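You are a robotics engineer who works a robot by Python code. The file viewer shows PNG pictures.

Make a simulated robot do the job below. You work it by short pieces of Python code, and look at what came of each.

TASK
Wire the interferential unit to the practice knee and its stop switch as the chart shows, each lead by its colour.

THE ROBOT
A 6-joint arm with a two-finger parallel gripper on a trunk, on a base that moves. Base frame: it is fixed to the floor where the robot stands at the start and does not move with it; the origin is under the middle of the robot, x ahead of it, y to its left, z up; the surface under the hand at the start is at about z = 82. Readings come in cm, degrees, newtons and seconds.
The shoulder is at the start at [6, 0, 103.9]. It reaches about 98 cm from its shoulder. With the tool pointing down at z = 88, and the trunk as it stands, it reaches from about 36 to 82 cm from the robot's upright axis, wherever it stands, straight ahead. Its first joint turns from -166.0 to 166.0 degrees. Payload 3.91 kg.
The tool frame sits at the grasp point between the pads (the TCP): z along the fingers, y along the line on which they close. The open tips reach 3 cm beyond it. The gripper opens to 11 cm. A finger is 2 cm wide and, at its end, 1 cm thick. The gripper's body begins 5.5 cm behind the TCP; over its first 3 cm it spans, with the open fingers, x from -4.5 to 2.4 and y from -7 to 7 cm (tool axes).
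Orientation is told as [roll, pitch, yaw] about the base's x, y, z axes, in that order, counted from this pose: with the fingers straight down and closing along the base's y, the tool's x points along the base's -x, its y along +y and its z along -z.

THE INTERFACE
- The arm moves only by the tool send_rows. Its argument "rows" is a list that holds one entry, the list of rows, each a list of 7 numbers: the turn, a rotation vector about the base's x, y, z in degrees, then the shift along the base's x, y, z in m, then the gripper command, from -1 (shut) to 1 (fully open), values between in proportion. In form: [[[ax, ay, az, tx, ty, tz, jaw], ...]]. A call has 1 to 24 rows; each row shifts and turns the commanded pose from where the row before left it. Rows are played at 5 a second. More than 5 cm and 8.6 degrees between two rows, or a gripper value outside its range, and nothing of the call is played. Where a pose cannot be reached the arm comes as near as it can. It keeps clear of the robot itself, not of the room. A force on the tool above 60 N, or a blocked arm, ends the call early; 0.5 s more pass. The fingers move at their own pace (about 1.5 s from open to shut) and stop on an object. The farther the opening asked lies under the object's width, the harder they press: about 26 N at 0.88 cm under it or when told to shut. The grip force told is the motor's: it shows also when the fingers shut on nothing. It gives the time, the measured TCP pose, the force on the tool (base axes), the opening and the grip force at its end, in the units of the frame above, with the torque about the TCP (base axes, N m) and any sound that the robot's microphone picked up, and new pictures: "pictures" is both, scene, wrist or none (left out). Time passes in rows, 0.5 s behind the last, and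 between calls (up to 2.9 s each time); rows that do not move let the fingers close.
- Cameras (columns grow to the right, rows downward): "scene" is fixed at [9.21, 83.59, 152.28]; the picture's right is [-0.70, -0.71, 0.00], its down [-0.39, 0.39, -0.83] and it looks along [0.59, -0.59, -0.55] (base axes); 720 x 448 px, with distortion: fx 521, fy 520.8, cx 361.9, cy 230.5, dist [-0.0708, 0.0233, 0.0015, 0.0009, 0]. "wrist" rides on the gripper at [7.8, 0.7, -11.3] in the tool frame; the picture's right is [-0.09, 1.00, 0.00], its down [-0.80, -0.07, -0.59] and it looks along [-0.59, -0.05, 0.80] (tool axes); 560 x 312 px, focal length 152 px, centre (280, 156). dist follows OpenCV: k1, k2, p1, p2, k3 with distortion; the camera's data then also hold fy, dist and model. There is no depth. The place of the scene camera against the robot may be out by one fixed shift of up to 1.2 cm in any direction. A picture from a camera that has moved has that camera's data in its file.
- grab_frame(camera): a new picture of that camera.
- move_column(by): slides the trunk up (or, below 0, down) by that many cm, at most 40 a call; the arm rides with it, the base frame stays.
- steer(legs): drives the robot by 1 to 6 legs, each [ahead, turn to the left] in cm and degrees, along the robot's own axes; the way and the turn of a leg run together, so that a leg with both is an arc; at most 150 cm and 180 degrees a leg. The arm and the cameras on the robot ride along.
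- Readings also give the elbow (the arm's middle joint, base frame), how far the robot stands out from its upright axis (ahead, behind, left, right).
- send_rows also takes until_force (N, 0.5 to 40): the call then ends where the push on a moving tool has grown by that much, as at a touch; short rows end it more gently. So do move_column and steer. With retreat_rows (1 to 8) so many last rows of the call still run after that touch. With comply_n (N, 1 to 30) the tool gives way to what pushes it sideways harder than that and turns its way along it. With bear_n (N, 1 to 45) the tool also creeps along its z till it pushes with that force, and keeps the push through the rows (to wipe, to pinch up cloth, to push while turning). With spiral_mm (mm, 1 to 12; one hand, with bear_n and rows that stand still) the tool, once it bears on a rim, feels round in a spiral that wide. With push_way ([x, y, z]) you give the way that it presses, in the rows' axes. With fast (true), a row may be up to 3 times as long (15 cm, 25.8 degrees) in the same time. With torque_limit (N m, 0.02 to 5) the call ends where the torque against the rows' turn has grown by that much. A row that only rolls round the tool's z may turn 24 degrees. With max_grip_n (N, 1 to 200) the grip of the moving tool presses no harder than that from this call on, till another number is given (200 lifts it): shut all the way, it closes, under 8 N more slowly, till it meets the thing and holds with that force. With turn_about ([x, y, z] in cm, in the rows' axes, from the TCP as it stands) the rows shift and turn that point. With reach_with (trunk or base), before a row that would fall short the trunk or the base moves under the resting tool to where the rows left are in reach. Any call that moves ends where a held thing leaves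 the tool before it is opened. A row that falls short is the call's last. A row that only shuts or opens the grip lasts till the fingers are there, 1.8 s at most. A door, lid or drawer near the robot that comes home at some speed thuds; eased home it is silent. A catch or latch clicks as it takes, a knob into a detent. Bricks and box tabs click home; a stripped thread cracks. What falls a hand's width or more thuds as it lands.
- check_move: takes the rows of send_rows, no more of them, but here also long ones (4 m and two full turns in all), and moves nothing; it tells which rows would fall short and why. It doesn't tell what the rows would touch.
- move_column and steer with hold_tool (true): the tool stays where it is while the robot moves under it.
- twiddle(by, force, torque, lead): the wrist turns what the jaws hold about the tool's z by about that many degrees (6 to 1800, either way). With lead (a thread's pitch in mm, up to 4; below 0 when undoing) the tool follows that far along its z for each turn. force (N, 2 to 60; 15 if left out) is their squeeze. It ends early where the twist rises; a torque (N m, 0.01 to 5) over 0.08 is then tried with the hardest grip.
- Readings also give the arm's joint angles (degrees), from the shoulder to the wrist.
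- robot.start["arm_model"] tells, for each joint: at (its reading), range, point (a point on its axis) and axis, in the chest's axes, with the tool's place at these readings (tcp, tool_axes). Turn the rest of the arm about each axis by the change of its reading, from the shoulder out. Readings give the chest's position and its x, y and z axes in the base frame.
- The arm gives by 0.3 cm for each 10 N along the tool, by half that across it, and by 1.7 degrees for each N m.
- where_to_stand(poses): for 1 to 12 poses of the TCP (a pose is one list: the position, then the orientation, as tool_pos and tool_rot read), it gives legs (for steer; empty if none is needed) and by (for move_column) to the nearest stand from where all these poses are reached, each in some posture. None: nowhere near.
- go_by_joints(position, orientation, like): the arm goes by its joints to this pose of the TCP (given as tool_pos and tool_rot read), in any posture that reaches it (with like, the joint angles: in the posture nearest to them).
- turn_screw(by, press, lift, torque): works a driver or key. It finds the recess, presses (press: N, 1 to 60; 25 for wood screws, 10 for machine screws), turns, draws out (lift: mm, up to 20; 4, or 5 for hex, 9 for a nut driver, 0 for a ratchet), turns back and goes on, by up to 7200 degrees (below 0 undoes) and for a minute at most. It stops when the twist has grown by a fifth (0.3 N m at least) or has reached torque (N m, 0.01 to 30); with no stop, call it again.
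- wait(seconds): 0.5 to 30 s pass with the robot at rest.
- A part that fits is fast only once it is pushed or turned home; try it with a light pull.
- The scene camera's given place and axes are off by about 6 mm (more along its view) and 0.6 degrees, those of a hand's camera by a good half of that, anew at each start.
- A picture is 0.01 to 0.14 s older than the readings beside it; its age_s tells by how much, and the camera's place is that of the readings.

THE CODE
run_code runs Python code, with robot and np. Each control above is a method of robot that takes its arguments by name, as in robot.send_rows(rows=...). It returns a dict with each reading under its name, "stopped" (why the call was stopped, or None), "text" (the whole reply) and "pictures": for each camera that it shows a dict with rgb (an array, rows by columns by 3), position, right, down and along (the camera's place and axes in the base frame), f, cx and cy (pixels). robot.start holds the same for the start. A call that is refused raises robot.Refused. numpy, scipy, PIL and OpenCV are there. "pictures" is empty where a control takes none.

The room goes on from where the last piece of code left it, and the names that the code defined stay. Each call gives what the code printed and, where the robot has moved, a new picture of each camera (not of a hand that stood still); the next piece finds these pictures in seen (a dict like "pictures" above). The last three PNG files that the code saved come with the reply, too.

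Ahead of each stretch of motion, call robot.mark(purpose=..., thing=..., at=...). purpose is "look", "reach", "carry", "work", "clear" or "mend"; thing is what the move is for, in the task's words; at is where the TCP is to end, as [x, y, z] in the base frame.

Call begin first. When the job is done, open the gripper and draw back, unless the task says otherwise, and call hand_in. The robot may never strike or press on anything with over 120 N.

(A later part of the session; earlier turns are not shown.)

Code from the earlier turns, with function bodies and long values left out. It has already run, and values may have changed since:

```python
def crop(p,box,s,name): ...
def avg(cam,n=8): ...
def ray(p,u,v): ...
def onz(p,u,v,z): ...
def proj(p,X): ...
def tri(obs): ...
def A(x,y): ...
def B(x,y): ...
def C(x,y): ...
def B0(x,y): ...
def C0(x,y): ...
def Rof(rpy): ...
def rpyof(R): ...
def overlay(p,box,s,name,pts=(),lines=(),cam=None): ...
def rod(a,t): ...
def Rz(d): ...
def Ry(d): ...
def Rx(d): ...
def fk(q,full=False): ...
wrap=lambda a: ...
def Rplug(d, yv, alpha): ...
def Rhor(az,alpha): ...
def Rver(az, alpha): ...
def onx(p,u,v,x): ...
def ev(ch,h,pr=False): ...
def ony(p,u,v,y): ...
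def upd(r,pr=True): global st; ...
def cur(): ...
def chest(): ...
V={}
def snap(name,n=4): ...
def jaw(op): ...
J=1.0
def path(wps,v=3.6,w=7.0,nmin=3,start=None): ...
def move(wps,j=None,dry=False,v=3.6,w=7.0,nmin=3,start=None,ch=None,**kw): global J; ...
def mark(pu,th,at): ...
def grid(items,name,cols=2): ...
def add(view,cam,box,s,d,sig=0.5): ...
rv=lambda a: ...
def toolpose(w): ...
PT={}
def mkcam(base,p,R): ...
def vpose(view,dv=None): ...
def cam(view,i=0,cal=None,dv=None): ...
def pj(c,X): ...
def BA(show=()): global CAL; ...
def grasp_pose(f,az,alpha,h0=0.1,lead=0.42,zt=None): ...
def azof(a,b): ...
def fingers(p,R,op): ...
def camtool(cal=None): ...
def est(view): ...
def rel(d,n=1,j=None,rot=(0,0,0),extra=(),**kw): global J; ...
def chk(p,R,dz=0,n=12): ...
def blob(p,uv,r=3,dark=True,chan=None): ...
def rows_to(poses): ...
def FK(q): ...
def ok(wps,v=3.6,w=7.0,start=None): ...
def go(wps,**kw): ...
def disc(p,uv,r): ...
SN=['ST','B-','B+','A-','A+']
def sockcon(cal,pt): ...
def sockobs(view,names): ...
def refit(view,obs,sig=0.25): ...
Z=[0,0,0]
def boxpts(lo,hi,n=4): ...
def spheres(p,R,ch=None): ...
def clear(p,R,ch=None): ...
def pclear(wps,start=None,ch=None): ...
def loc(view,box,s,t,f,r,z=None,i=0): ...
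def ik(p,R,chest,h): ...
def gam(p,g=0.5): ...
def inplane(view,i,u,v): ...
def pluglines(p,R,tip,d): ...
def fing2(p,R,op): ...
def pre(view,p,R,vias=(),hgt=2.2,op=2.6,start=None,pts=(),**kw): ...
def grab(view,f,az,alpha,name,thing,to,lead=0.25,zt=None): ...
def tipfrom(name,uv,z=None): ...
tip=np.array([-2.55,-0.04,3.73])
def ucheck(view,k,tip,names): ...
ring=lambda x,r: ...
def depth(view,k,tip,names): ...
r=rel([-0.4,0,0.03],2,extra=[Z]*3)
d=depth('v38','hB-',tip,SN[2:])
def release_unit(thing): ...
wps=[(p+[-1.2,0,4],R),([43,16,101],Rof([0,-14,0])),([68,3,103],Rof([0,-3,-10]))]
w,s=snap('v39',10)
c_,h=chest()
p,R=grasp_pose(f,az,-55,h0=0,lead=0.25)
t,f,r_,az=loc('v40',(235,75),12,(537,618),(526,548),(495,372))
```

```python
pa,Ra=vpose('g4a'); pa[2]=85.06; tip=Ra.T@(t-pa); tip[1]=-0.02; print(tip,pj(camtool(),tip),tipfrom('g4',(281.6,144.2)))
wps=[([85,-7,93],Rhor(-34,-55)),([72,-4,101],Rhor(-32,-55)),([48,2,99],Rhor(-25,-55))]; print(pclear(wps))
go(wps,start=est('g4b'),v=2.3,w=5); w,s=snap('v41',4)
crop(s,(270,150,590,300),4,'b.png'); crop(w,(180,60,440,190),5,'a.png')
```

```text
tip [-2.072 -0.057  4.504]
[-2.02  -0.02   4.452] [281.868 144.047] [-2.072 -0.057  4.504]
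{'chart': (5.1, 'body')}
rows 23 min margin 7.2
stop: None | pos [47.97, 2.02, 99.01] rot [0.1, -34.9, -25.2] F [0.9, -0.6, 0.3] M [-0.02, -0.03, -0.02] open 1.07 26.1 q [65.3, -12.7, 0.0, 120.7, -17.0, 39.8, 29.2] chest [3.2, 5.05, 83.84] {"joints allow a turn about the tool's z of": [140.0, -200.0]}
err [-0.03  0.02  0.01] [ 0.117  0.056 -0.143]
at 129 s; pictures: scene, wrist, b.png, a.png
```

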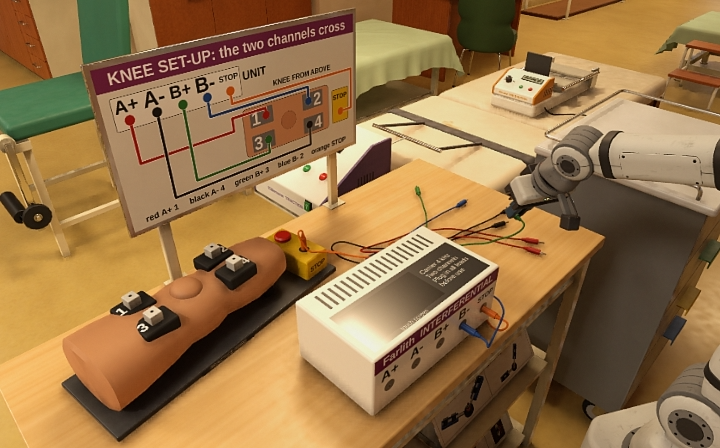

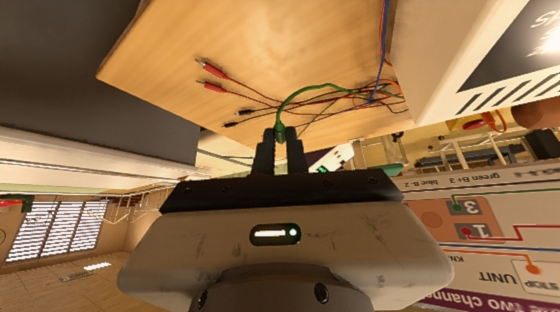

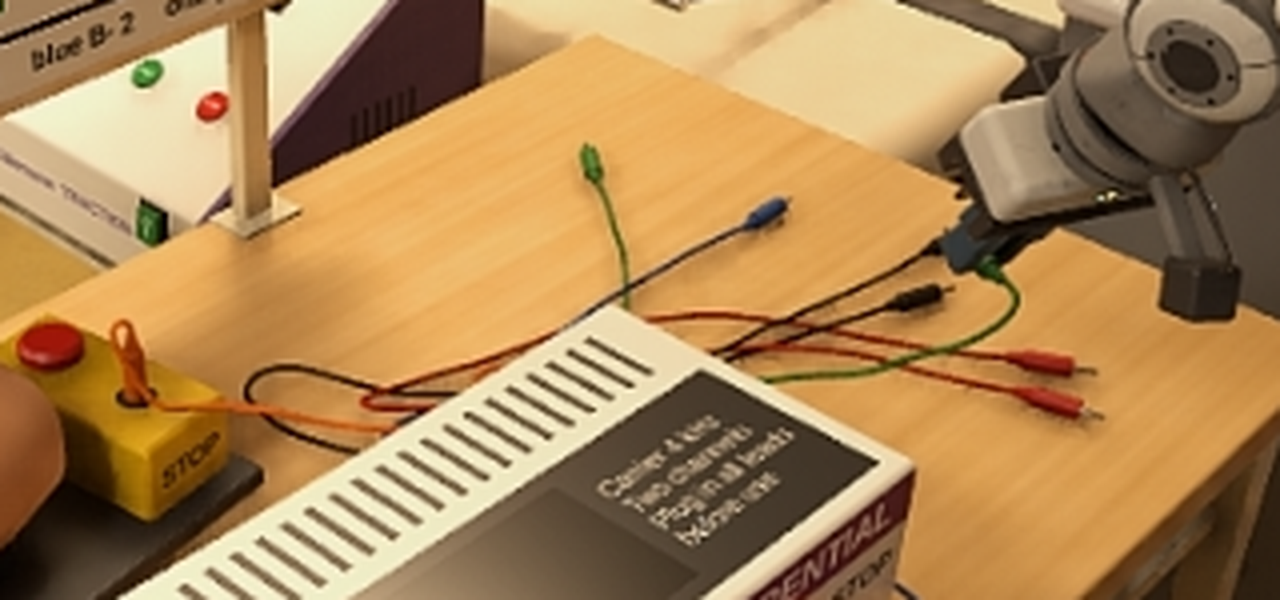

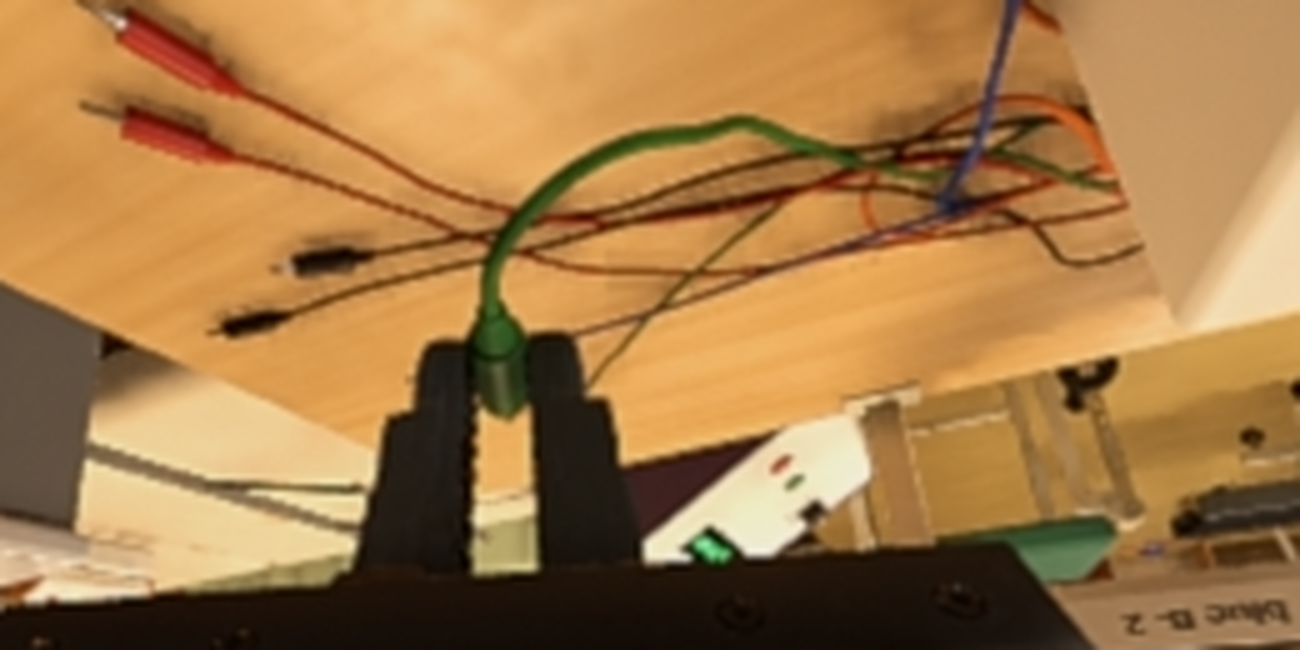

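```python
tip=np.array([-2.04,-0.03,4.47])
R=Rhor(0,-55); p=PT['hB+']-[1.0,0,0]-R@tip
wps=[([40,15,99],Rhor(-10,-68)),([37.5,27.5,95],Rhor(0,-60)),(p,R)]; print(pclear(wps))
go(wps,start=est('v41'),v=1.8,w=4)
d=ucheck('v42','B+',tip,SN[3:])
```

```text
{'unit': (5.2, 'body')}
rows 22 min margin 1.7
stop: None | pos [37.89, 31.55, 89.36] rot [0.1, -34.7, 0.3] F [1.3, -2.3, -0.8] M [-0.09, -0.01, 0.08] open 1.07 25.8 q [12.5, -10.6, 0.0, 134.7, -41.8, 38.2, 76.0] chest [3.21, 5.03, 83.84] {"joints allow a turn about the tool's z of": [90.0, -250.0]}
err [0.196 0.003 0.02 ] [0.081 0.3   0.357]
hA- [329.927 144.11 ] [-0.149  0.692]
hA+ [379.584 140.549] [-0.29   0.689]
dv [-0.04   0.021 -0.061 -0.014  0.013  0.016]
hole-tip [ 0.984 -0.097  0.045] [  0.085 -34.692   0.399]
(np.int64(415), np.int64(314), np.int64(495), np.int64(384))
at 134 s; pictures: scene, wrist, a.png, b.png
```

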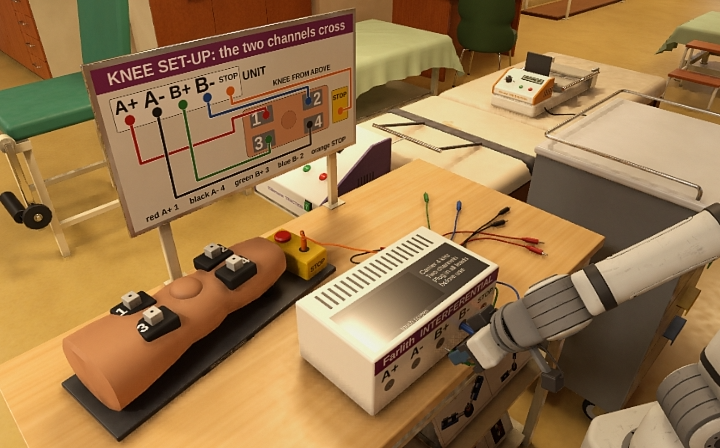

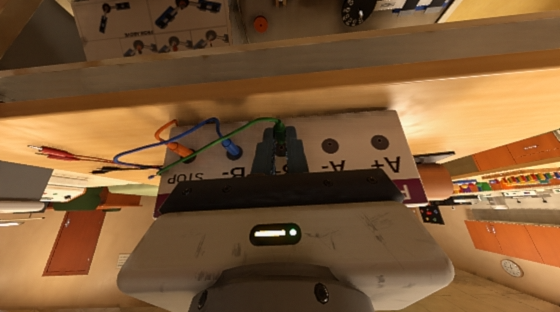

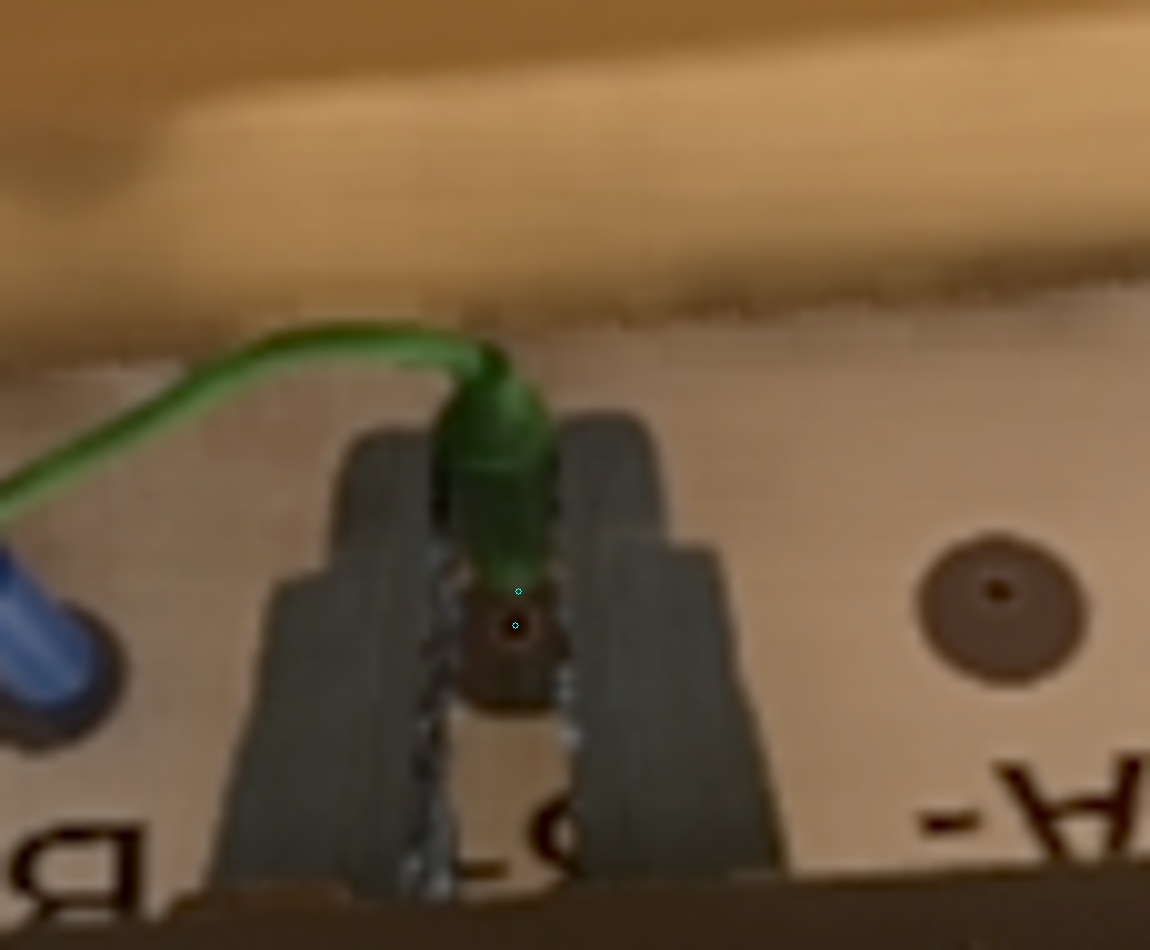

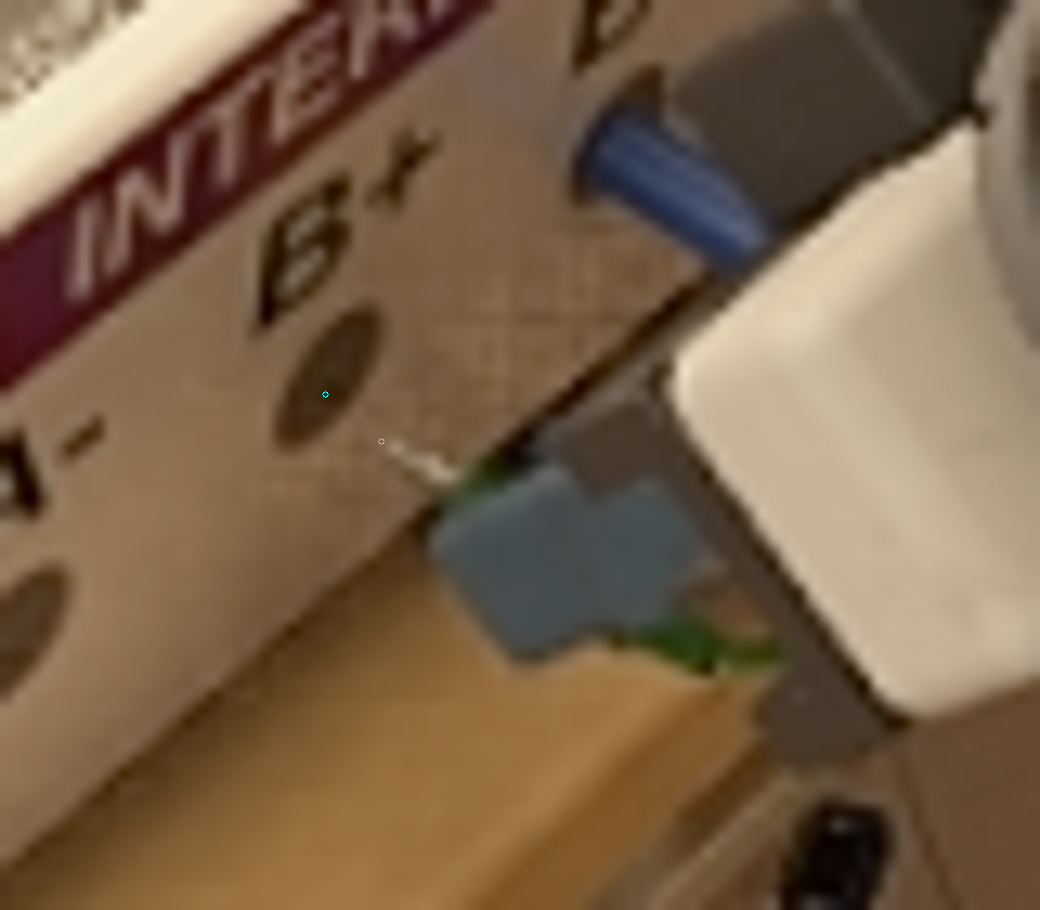

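```python
def uinsert(tag,k,tip,names,d,thing,rot=(0,0,0),zb=0.05):
    p,R=cur(); mark('work',thing,p+d+[1.35,0,0])
    a=d+[-0.35,0,zb]-np.cross(np.radians(rot),R@tip)
    rows=[[*[float(x)/2 for x in rot],*[float(x)/200 for x in a],J]]*2+[[0,0,0,0.0013,0,0,J]]*14
    upd(robot.send_rows(rows=[rows],until_force=7))
    d=depth(tag+'i','h'+k,tip,names)
    if d[0]>-0.6: return d,False
    r=rel([1.42+d[0]+0.3,0,0.03],5,extra=[Z]*2)
    d=depth(tag+'j','h'+k,tip,names)
    return d,('heard' in r)
d,done=uinsert('v43','B+',tip,SN[3:],d,'green plug into B+ of the unit',rot=(0,-0.2,-0.3))
grid([(gam(V['v42'][0],.7),(250,100,310,170),10),(gam(snap('tmp')[0],.7),(250,100,310,170),10)],'a.png')
```

```text
stop: stopped in row 15: the force on the tool changed by as much as was asked; the commanded pose now lies on the row's line, as far along as the tool got | pos [39.69, 31.44, 89.52] rot [0.1, -34.7, 0.1] F [-0.3, -0.9, 0.1] M [0.01, -0.04, 0.05] open 1.07 25.8 q [15.1, -8.8, 0.0, 132.8, -41.1, 36.9, 73.5] chest [3.2, 5.05, 83.84] {"joints allow a turn about the tool's z of": [90.0, -240.0], 'stopped in row 15': "the force on the tool changed by as much as was asked; the commanded pose now lies on the row's line, as far along as the tool got"}
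hA- [334.301 136.575] [-0.821  1.027]
hA+ [389.235 132.624] [-1.007  1.215]
dv [-0.076  0.077 -0.078 -0.022  0.014  0.034]
hole-tip [-0.88  -0.012 -0.095]
stop: None | pos [40.13, 31.57, 89.56] rot [0.0, -34.6, -0.3] F [-11.0, -0.9, -2.1] M [-0.04, 0.3, 0.06] open 1.07 26.1 q [15.7, -8.0, 0.0, 132.1, -40.9, 36.9, 73.2] chest [3.14, 5.04, 83.87] {'mean force': [-10.34, -0.18, -1.88], "joints allow a turn about the tool's z of": [100.0, -240.0], 'heard': 'snap'}
hA- [335.515 134.582] [-0.544  1.054]
hA+ [392.321 130.29 ] [-0.591  1.218]
dv [-0.06   0.05  -0.087 -0.026  0.013  0.023]
hole-tip [-1.32   0.009 -0.11 ]
at 139 s; pictures: scene, wrist, a.png
```

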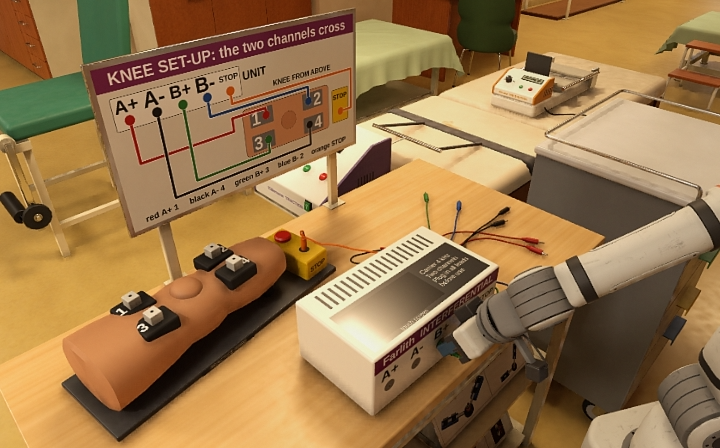

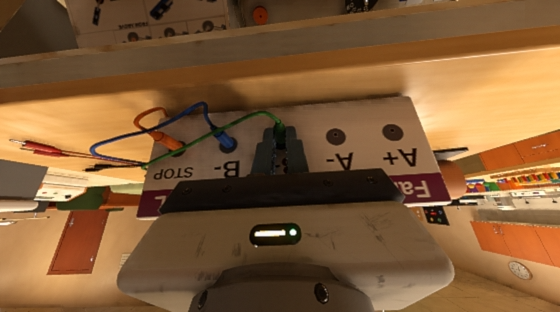

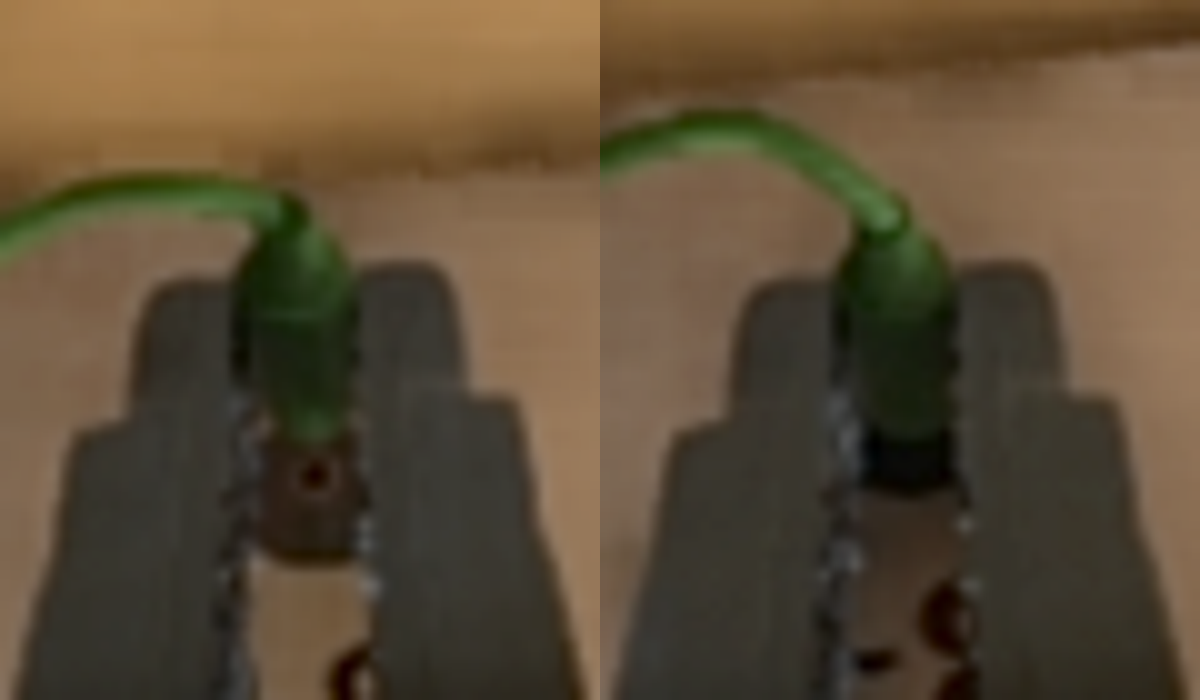

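```python
r=rel([-0.46,0,-0.02],2,extra=[Z]*3)
d=depth('v44','hB+',tip,SN[3:])
assert d[0]<-1.22 and r['mean force'][0]>1.2
p,R=release_unit('green plug in B+')
mark('reach','the free plugs',[64,-10,85])
wps=[(p+[-1.0,0,4],R),([43,21,102],Rof([0,-20,0])),([60,5,103],Rof([0,3,-10]))]; print(pclear(wps))
go(wps,v=3.4); w,s=snap('v45',10)
crop(w,(140,0,460,190),4,'a.png'); crop(s,(270,170,560,290),5,'b.png'); crop(w,(250,20,390,150),9,'c.png')
```

```text
stop: None | pos [40.12, 31.57, 89.54] rot [0.2, -35.0, -0.4] F [-0.2, 0.4, -2.3] M [-0.02, 0.1, 0.03] open 1.07 26.1 q [15.4, -8.2, 0.0, 132.4, -41.9, 36.8, 74.3] chest [3.14, 5.05, 83.86] {'mean force': [0.16, -0.78, -2.69], "joints allow a turn about the tool's z of": [90.0, -240.0]}
hA- [335.525 134.577] [-0.389  0.56 ]
hA+ [392.348 130.251] [-0.458  0.812]
dv [-0.04   0.036 -0.049 -0.021  0.008  0.019]
hole-tip [-1.336 -0.002 -0.085]
Traceback (most recent call last):
  File "code66", line 4, in <module>
    assert d[0]<-1.22 and r['mean force'][0]>1.2
           ^^^^^^^^^^^^^^^^^^^^^^^^^^^^^^^^^^^^^
AssertionError
at 140 s; pictures: scene, wrist
```

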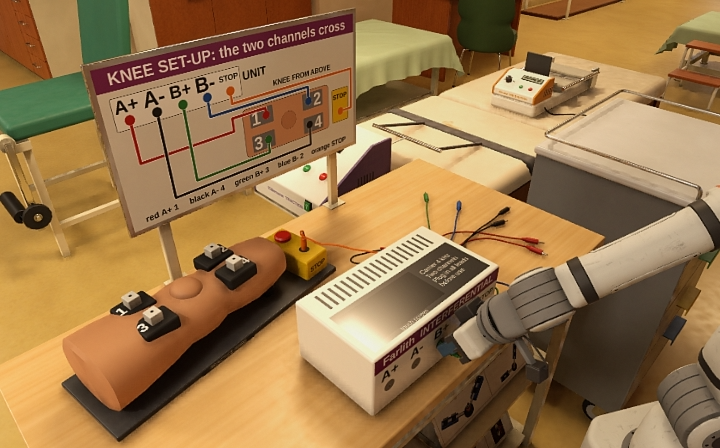

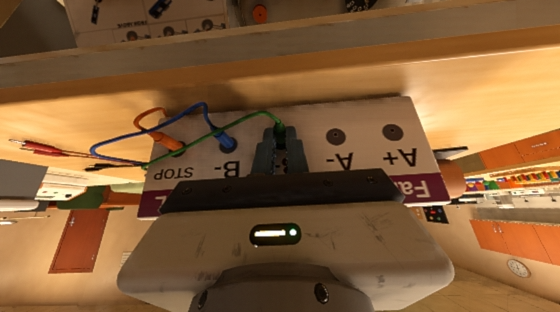

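```python
r=rel([-0.13,0,-0.04],1,extra=[Z]*3)
d=depth('v44','hB+',tip,SN[3:])
assert d[0]<-1.22 and r['mean force'][0]>1.2
p,R=release_unit('green plug in B+')
mark('reach','the free plugs',[64,-10,85])
wps=[(p+[-1.0,0,4],R),([43,21,102],Rof([0,-20,0])),([60,5,103],Rof([0,3,-10]))]; print(pclear(wps))
go(wps,v=3.4); w,s=snap('v45',10)
crop(w,(140,0,460,190),4,'a.png'); crop(s,(270,170,560,290),5,'b.png'); crop(w,(250,20,390,150),9,'c.png')
```

```text
stop: None | pos [40.1, 31.57, 89.51] rot [0.1, -35.4, -0.3] F [3.8, -0.8, -0.9] M [-0.04, -0.05, 0.0] open 1.07 25.4 q [15.2, -8.3, 0.0, 132.6, -42.6, 36.7, 75.1] chest [3.16, 5.05, 83.87] {'mean force': [3.55, -0.2, -0.34], "joints allow a turn about the tool's z of": [90.0, -240.0]}
hA- [335.488 134.658] [0.158 0.049]
hA+ [392.313 130.358] [0.198 0.175]
dv [-0.037  0.019 -0.058 -0.021  0.008  0.015]
hole-tip [-1.353 -0.015 -0.093]
stop: None | pos [39.82, 31.66, 89.39] rot [-0.4, -34.9, -0.2] F [-0.1, 0.4, -0.9] M [-0.02, -0.01, 0.0] open 2.46 0.1 q [15.1, -8.2, 0.0, 132.5, -42.1, 37.2, 74.5] chest [3.13, 5.05, 83.87] {'mean force': [0.02, -0.12, -0.33], "joints allow a turn about the tool's z of": [90.0, -240.0]}
{'unit': (3.3, 'body')}
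rows 15 min margin 7.6
stop: None | pos [60.14, 4.81, 103.0] rot [0.7, 2.9, -9.8] F [-0.6, -0.5, 0.9] M [-0.01, 0.0, -0.01] open 2.46 0.1 q [65.4, 21.5, 0.0, 68.6, 0.9, 92.8, 3.8] chest [3.13, 5.05, 83.87] {"joints allow a turn about the tool's z of": [160.0, -170.0]}
err [ 0.14 -0.19 -0.  ] [ 0.671 -0.219  0.164]
at 145 s; pictures: scene, wrist, a.png, b.png, c.png
```

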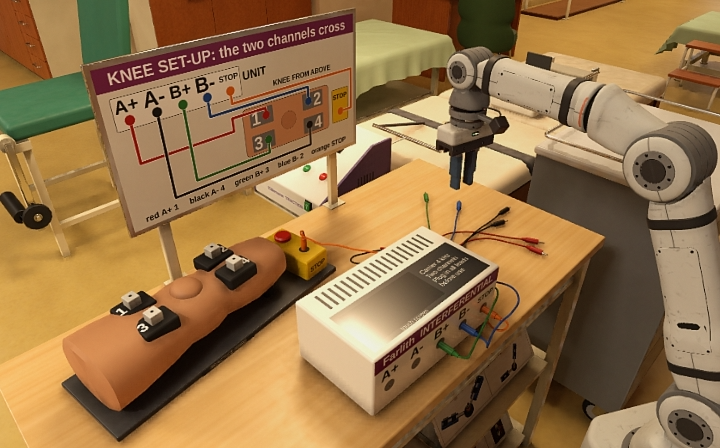

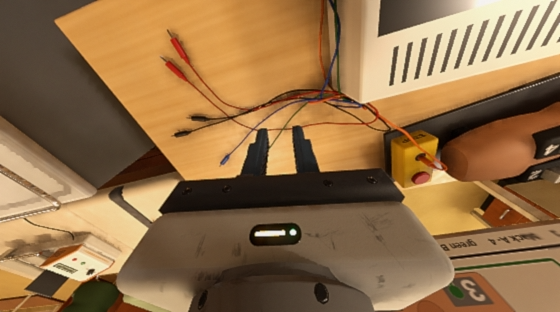

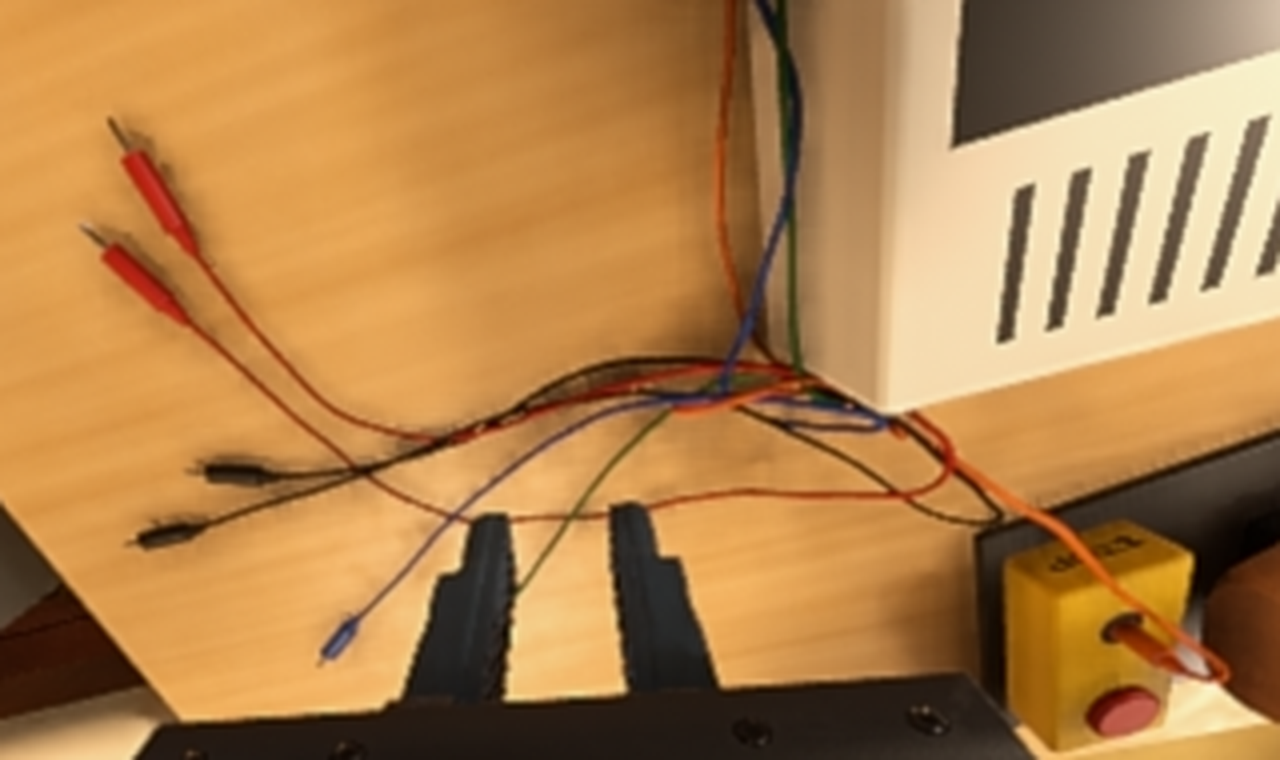

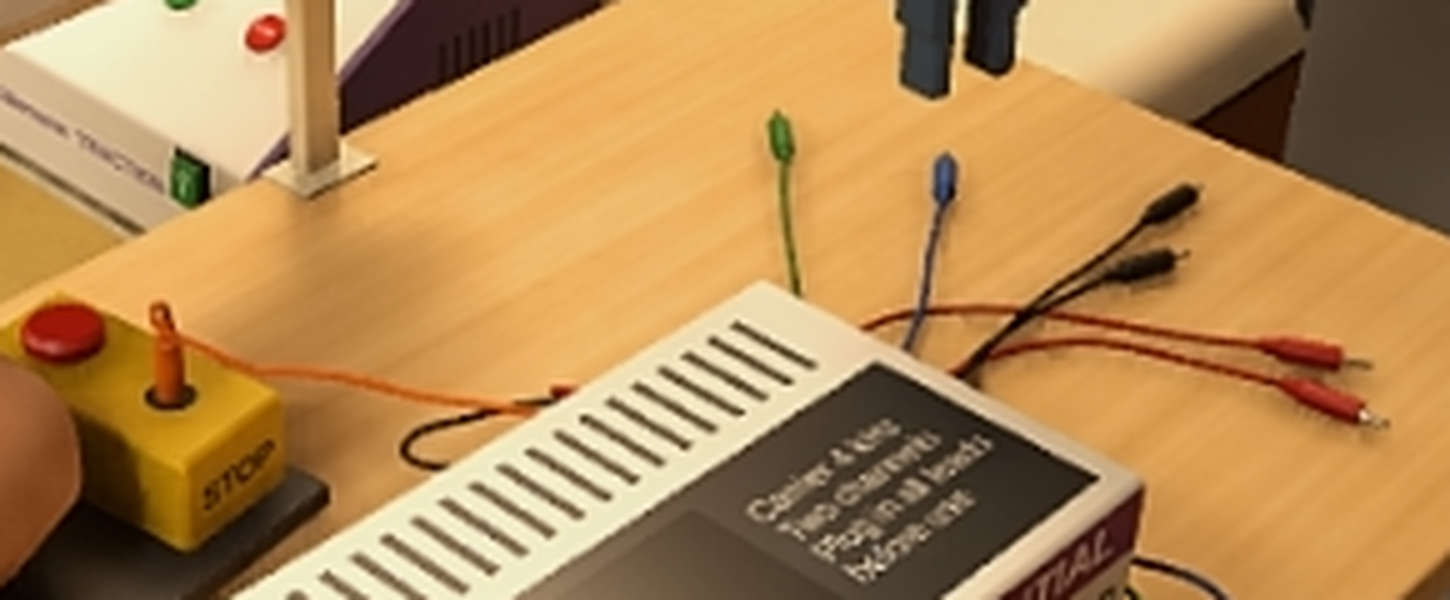

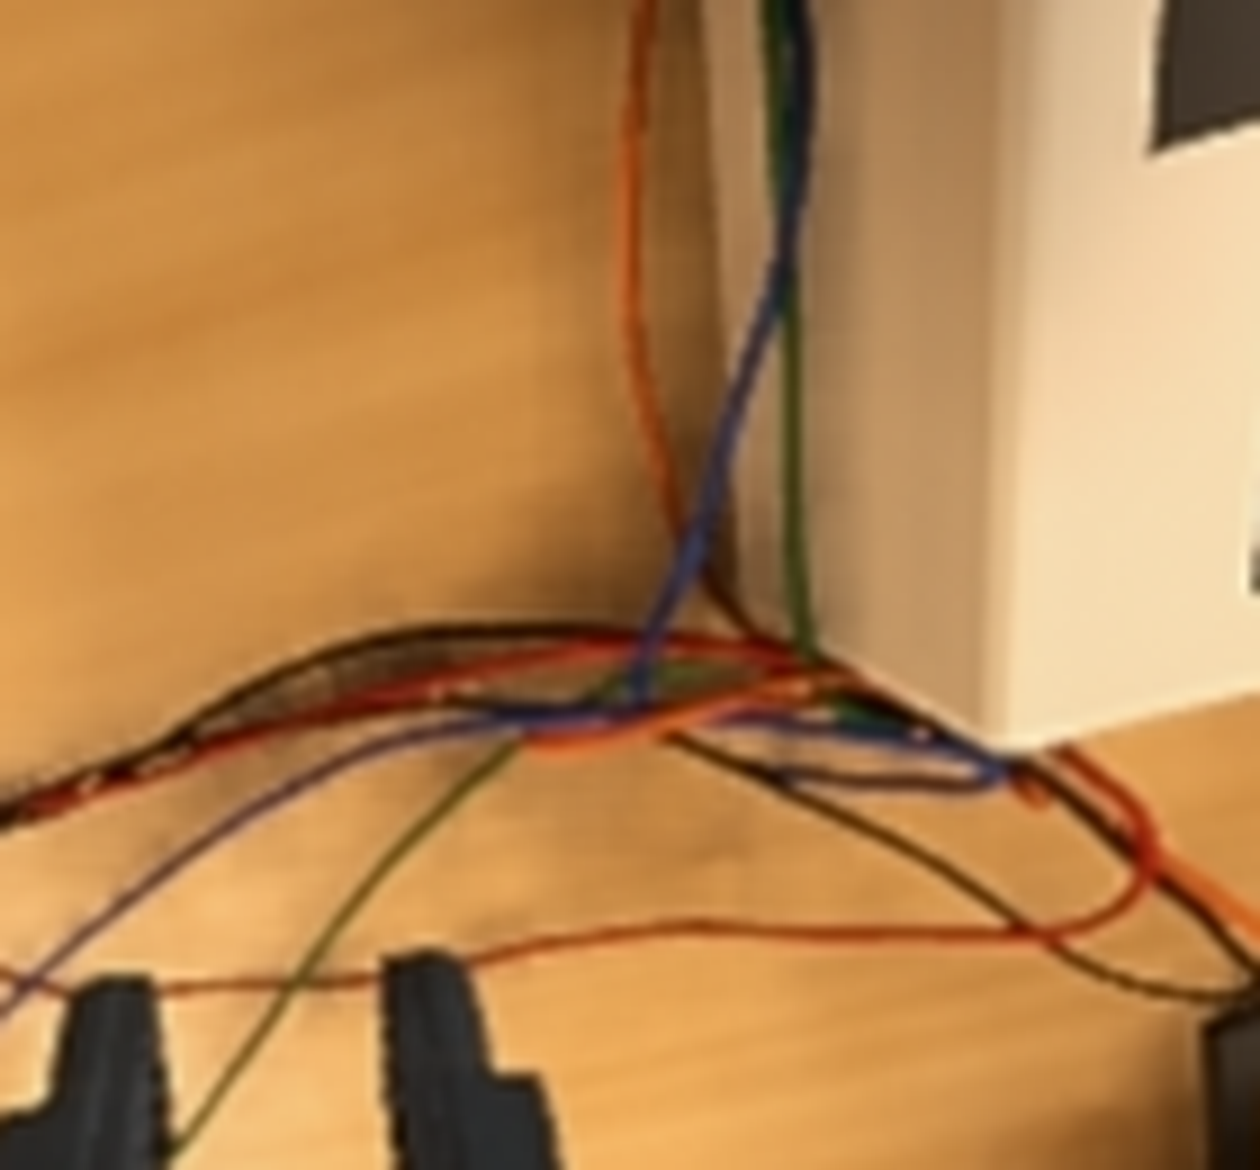

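```python
t,f,r_,az=loc('v45',(140,0),4,(319,666),(327,656),(358,618))
loc('v45',(270,170),5,(947,148),(946,160),(942,206),i=1)
p,R=grasp_pose(f,az,50,h0=0,lead=0.2); print(clear(p,R),ik(p,R,*chest()))
mark('reach','blue lead, plug for electrode 2',p)
pre('v46',p,R,start=est('v45'),pts=[t,f,r_],v=3)
```

```text
t,f,r [ 72.753 -15.026  82.57 ] [ 72.138 -14.132  82.57 ] [ 69.929 -10.873  82.57 ] az -55.78437251568478 len 1.0854913214665063 5.0228948841487595
t,f,r [ 73.007 -15.278  82.57 ] [ 72.323 -14.266  82.57 ] [ 69.798 -10.516  82.57 ] az -56.019867543165276 len 1.2216462465797198 5.742134486563309
{'table': (4.6, 'body')} (array([  70.497,   31.534,   88.753,  -46.388,   38.714, -103.433]), np.float64(51.03244196381253))
{}
rows 22 min margin 21.7
stop: None | pos [70.65, -11.79, 87.25] rot [-0.5, 39.6, 124.4] F [-0.7, -0.2, 0.0] M [-0.01, 0.02, -0.01] open 2.46 0.1 q [70.6, 30.2, 0.0, 86.9, -42.9, 40.6, -107.7] chest [3.14, 5.04, 83.87] {"joints allow a turn about the tool's z of": [280.0, -60.0]}
err [ 0.14  -0.051  0.139] [ 0.547 -0.092  0.504]
at 150 s; pictures: scene, wrist, a.png
```

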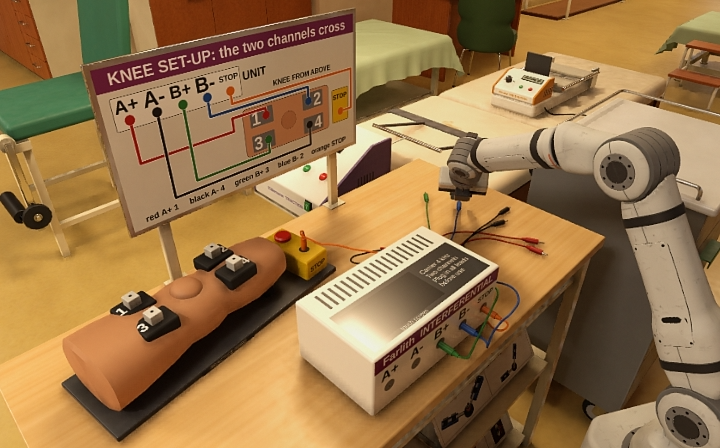

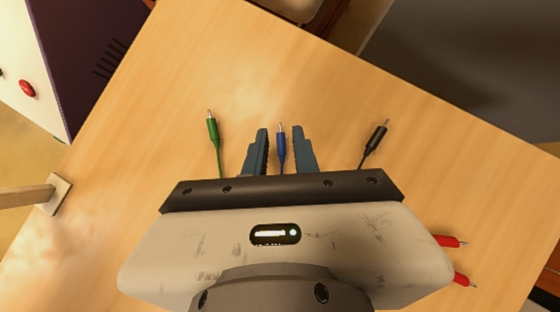

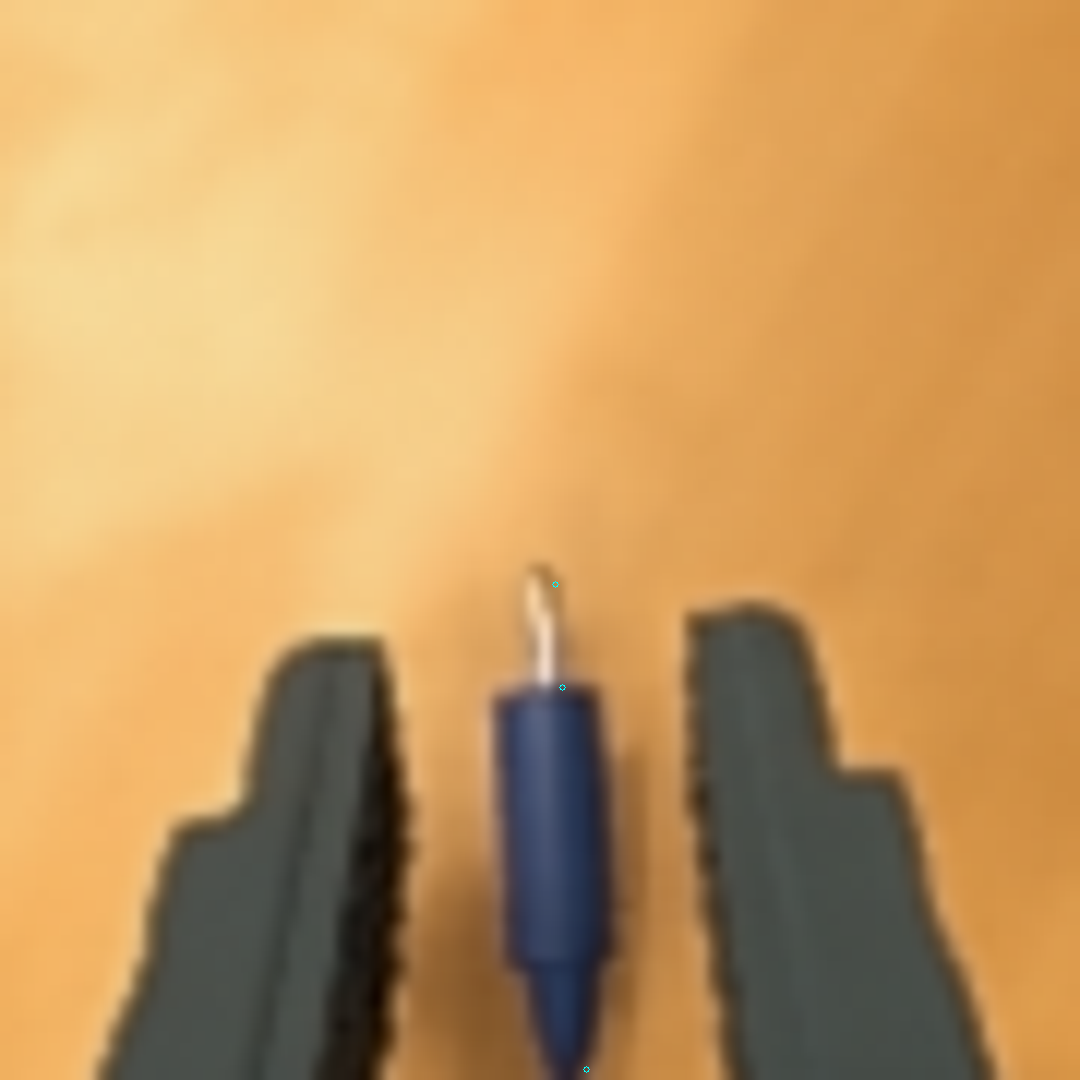

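```python
t,f,r_,az=loc('v46',(235,75),12,(540,565),(547,690),(561,964))
grab('v46',f,az,50,'g5','blue lead, plug for electrode 2',PT['e2']+[-2,-1,3],lead=0.2)
```

```text
t,f,r [ 72.99  -15.115  82.57 ] [ 72.26  -14.028  82.57 ] [ 70.692 -11.666  82.57 ] az -56.33581706155622 len 1.3091184023927254 4.144860191666207
rows 4 min margin 48.6
stop: None | pos [70.6, -11.49, 85.18] rot [0.3, 40.3, 123.6] F [0.3, -0.1, 0.3] M [-0.01, -0.02, 0.02] open 2.46 0.1 q [69.9, 31.5, 0.0, 88.2, -46.6, 39.8, -102.8] chest [3.14, 5.05, 83.87] {"joints allow a turn about the tool's z of": [270.0, -70.0]}
err [-0.056  0.129 -0.081] [-0.377  0.025 -0.258]
stop: None | pos [70.52, -11.5, 84.95] rot [0.3, 40.3, 123.6] F [-0.1, -0.1, 0.9] M [-0.02, 0.0, 0.01] open 2.46 0.1 q [70.0, 31.7, 0.0, 88.4, -46.8, 39.6, -102.4] chest [3.13, 5.05, 83.87] {"joints allow a turn about the tool's z of": [270.0, -70.0], 'a touch in row 5; it went on from row 8': ''}
aim [ 70.656 -11.619  84.911]
stop: None | pos [70.6, -11.62, 85.03] rot [0.2, 40.3, 123.6] F [0.2, 0.2, 1.3] M [0.02, -0.01, 0.04] open 1.08 25.9 q [70.0, 31.6, 0.0, 88.3, -46.8, 39.7, -102.5] chest [3.13, 5.05, 83.87] {'mean force': [-0.09, 0.15, 0.67], "joints allow a turn about the tool's z of": [270.0, -70.0]}
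stop: None | pos [70.59, -11.59, 86.49] rot [0.3, 40.3, 123.6] F [-0.2, -0.6, 0.7] M [0.0, -0.02, -0.01] open 1.09 25.7 q [70.0, 30.7, 0.0, 87.5, -45.2, 40.9, -104.6] chest [3.13, 5.04, 83.87] {"joints allow a turn about the tool's z of": [270.0, -60.0]}
scene box (np.int64(429), np.int64(172), np.int64(489), np.int64(222))
at 155 s; pictures: scene, wrist, a.png, b.png
```

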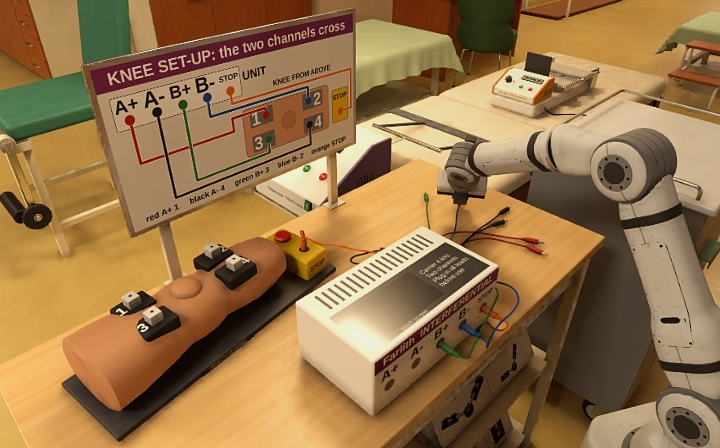

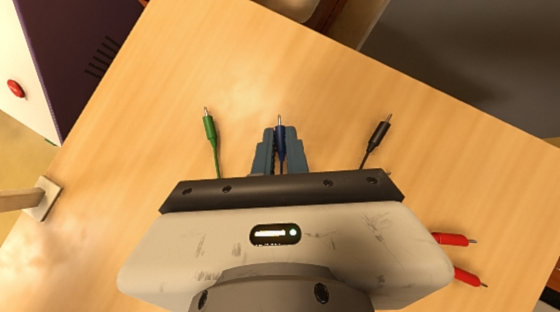

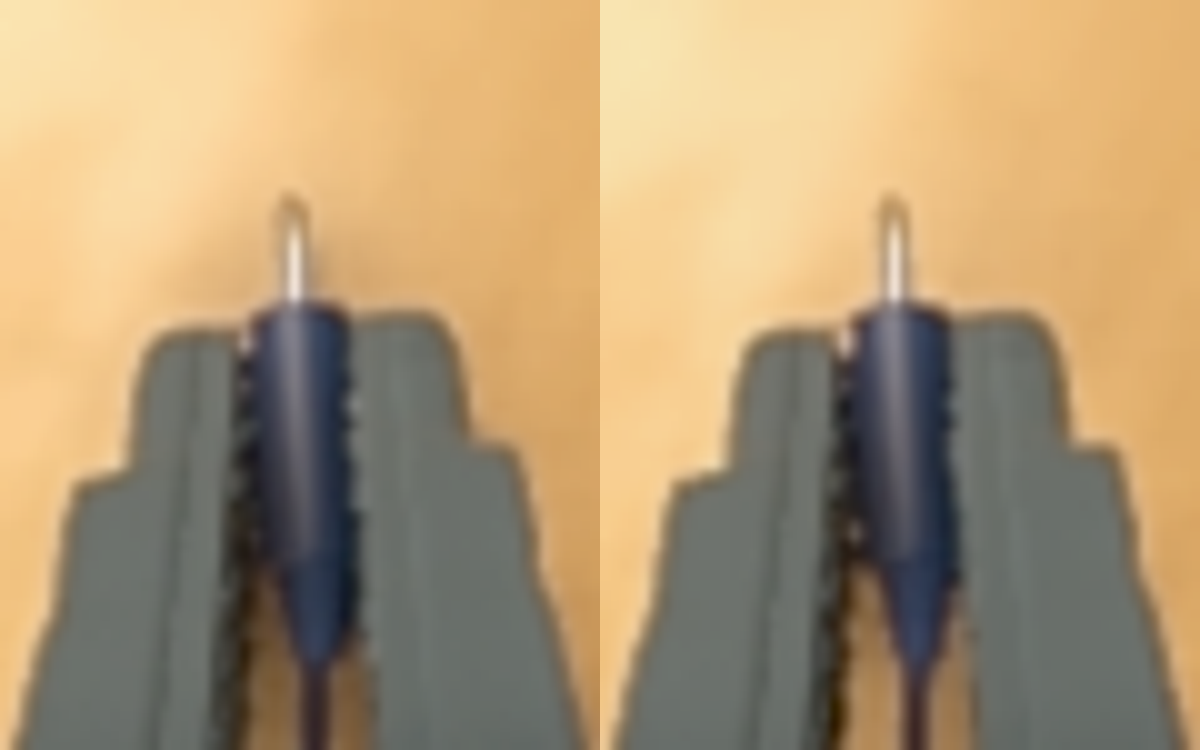

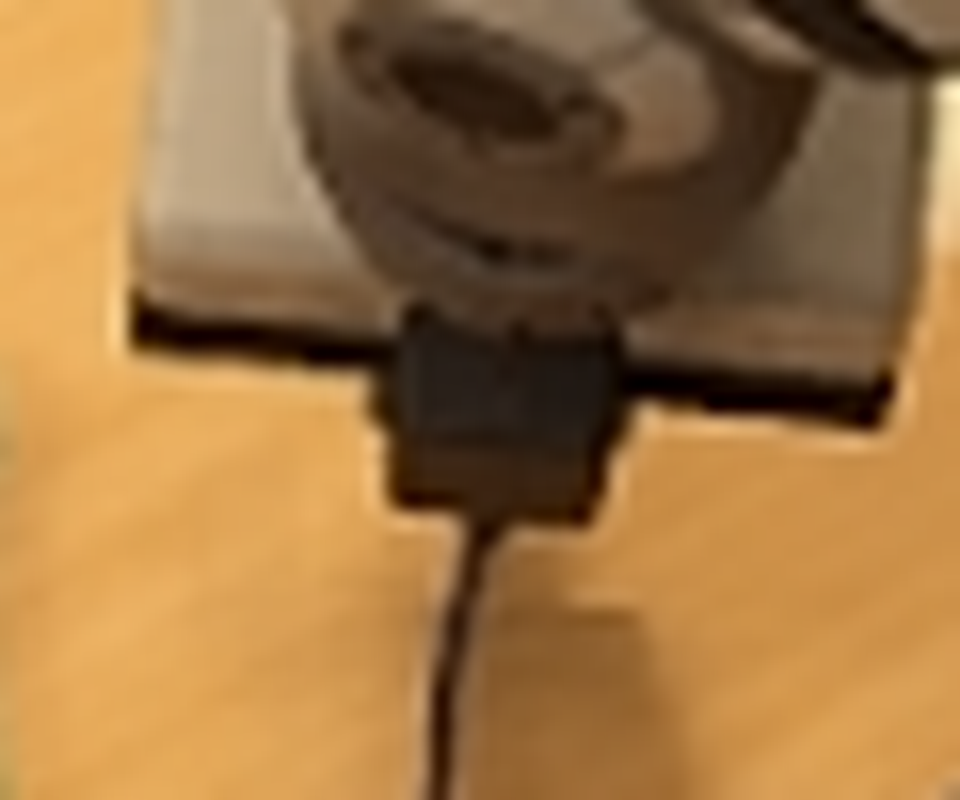

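```python
tip=tipfrom('g5',(279.1,114.2))
upd(robot.move_column(by=16)); w,s=snap('v47',3)
p,R=cur()
go([([72,-15,113],Rof([0,25,112]))],v=1.5,w=4); w,s=snap('v48',4)
grid([(V['v47'][1],(290,110,560,290),4),(s,(290,110,560,290),4)],'b.png',1)
```

```text
tip [ 1.727 -0.016  4.679]
stop: None | pos [70.49, -11.51, 102.33] rot [0.3, 40.3, 123.6] F [0.6, 0.3, 0.0] M [-0.01, 0.0, -0.02] open 1.09 26.0 q [70.0, 30.8, 0.0, 87.5, -45.3, 40.8, -104.5] chest [3.05, 5.12, 99.88] {}
rows 10 min margin 15.2
stop: None | pos [72.18, -15.09, 113.17] rot [-0.1, 25.2, 111.9] F [-0.2, 0.4, 0.3] M [0.0, -0.01, 0.04] open 1.09 25.4 q [74.7, 38.4, 0.0, 53.0, -20.7, 73.6, -124.0] chest [3.07, 5.12, 99.88] {"joints allow a turn about the tool's z of": [290.0, -40.0]}
err [ 0.18 -0.09  0.17] [-0.152 -0.159 -0.058]
at 160 s; pictures: scene, wrist, b.png
```

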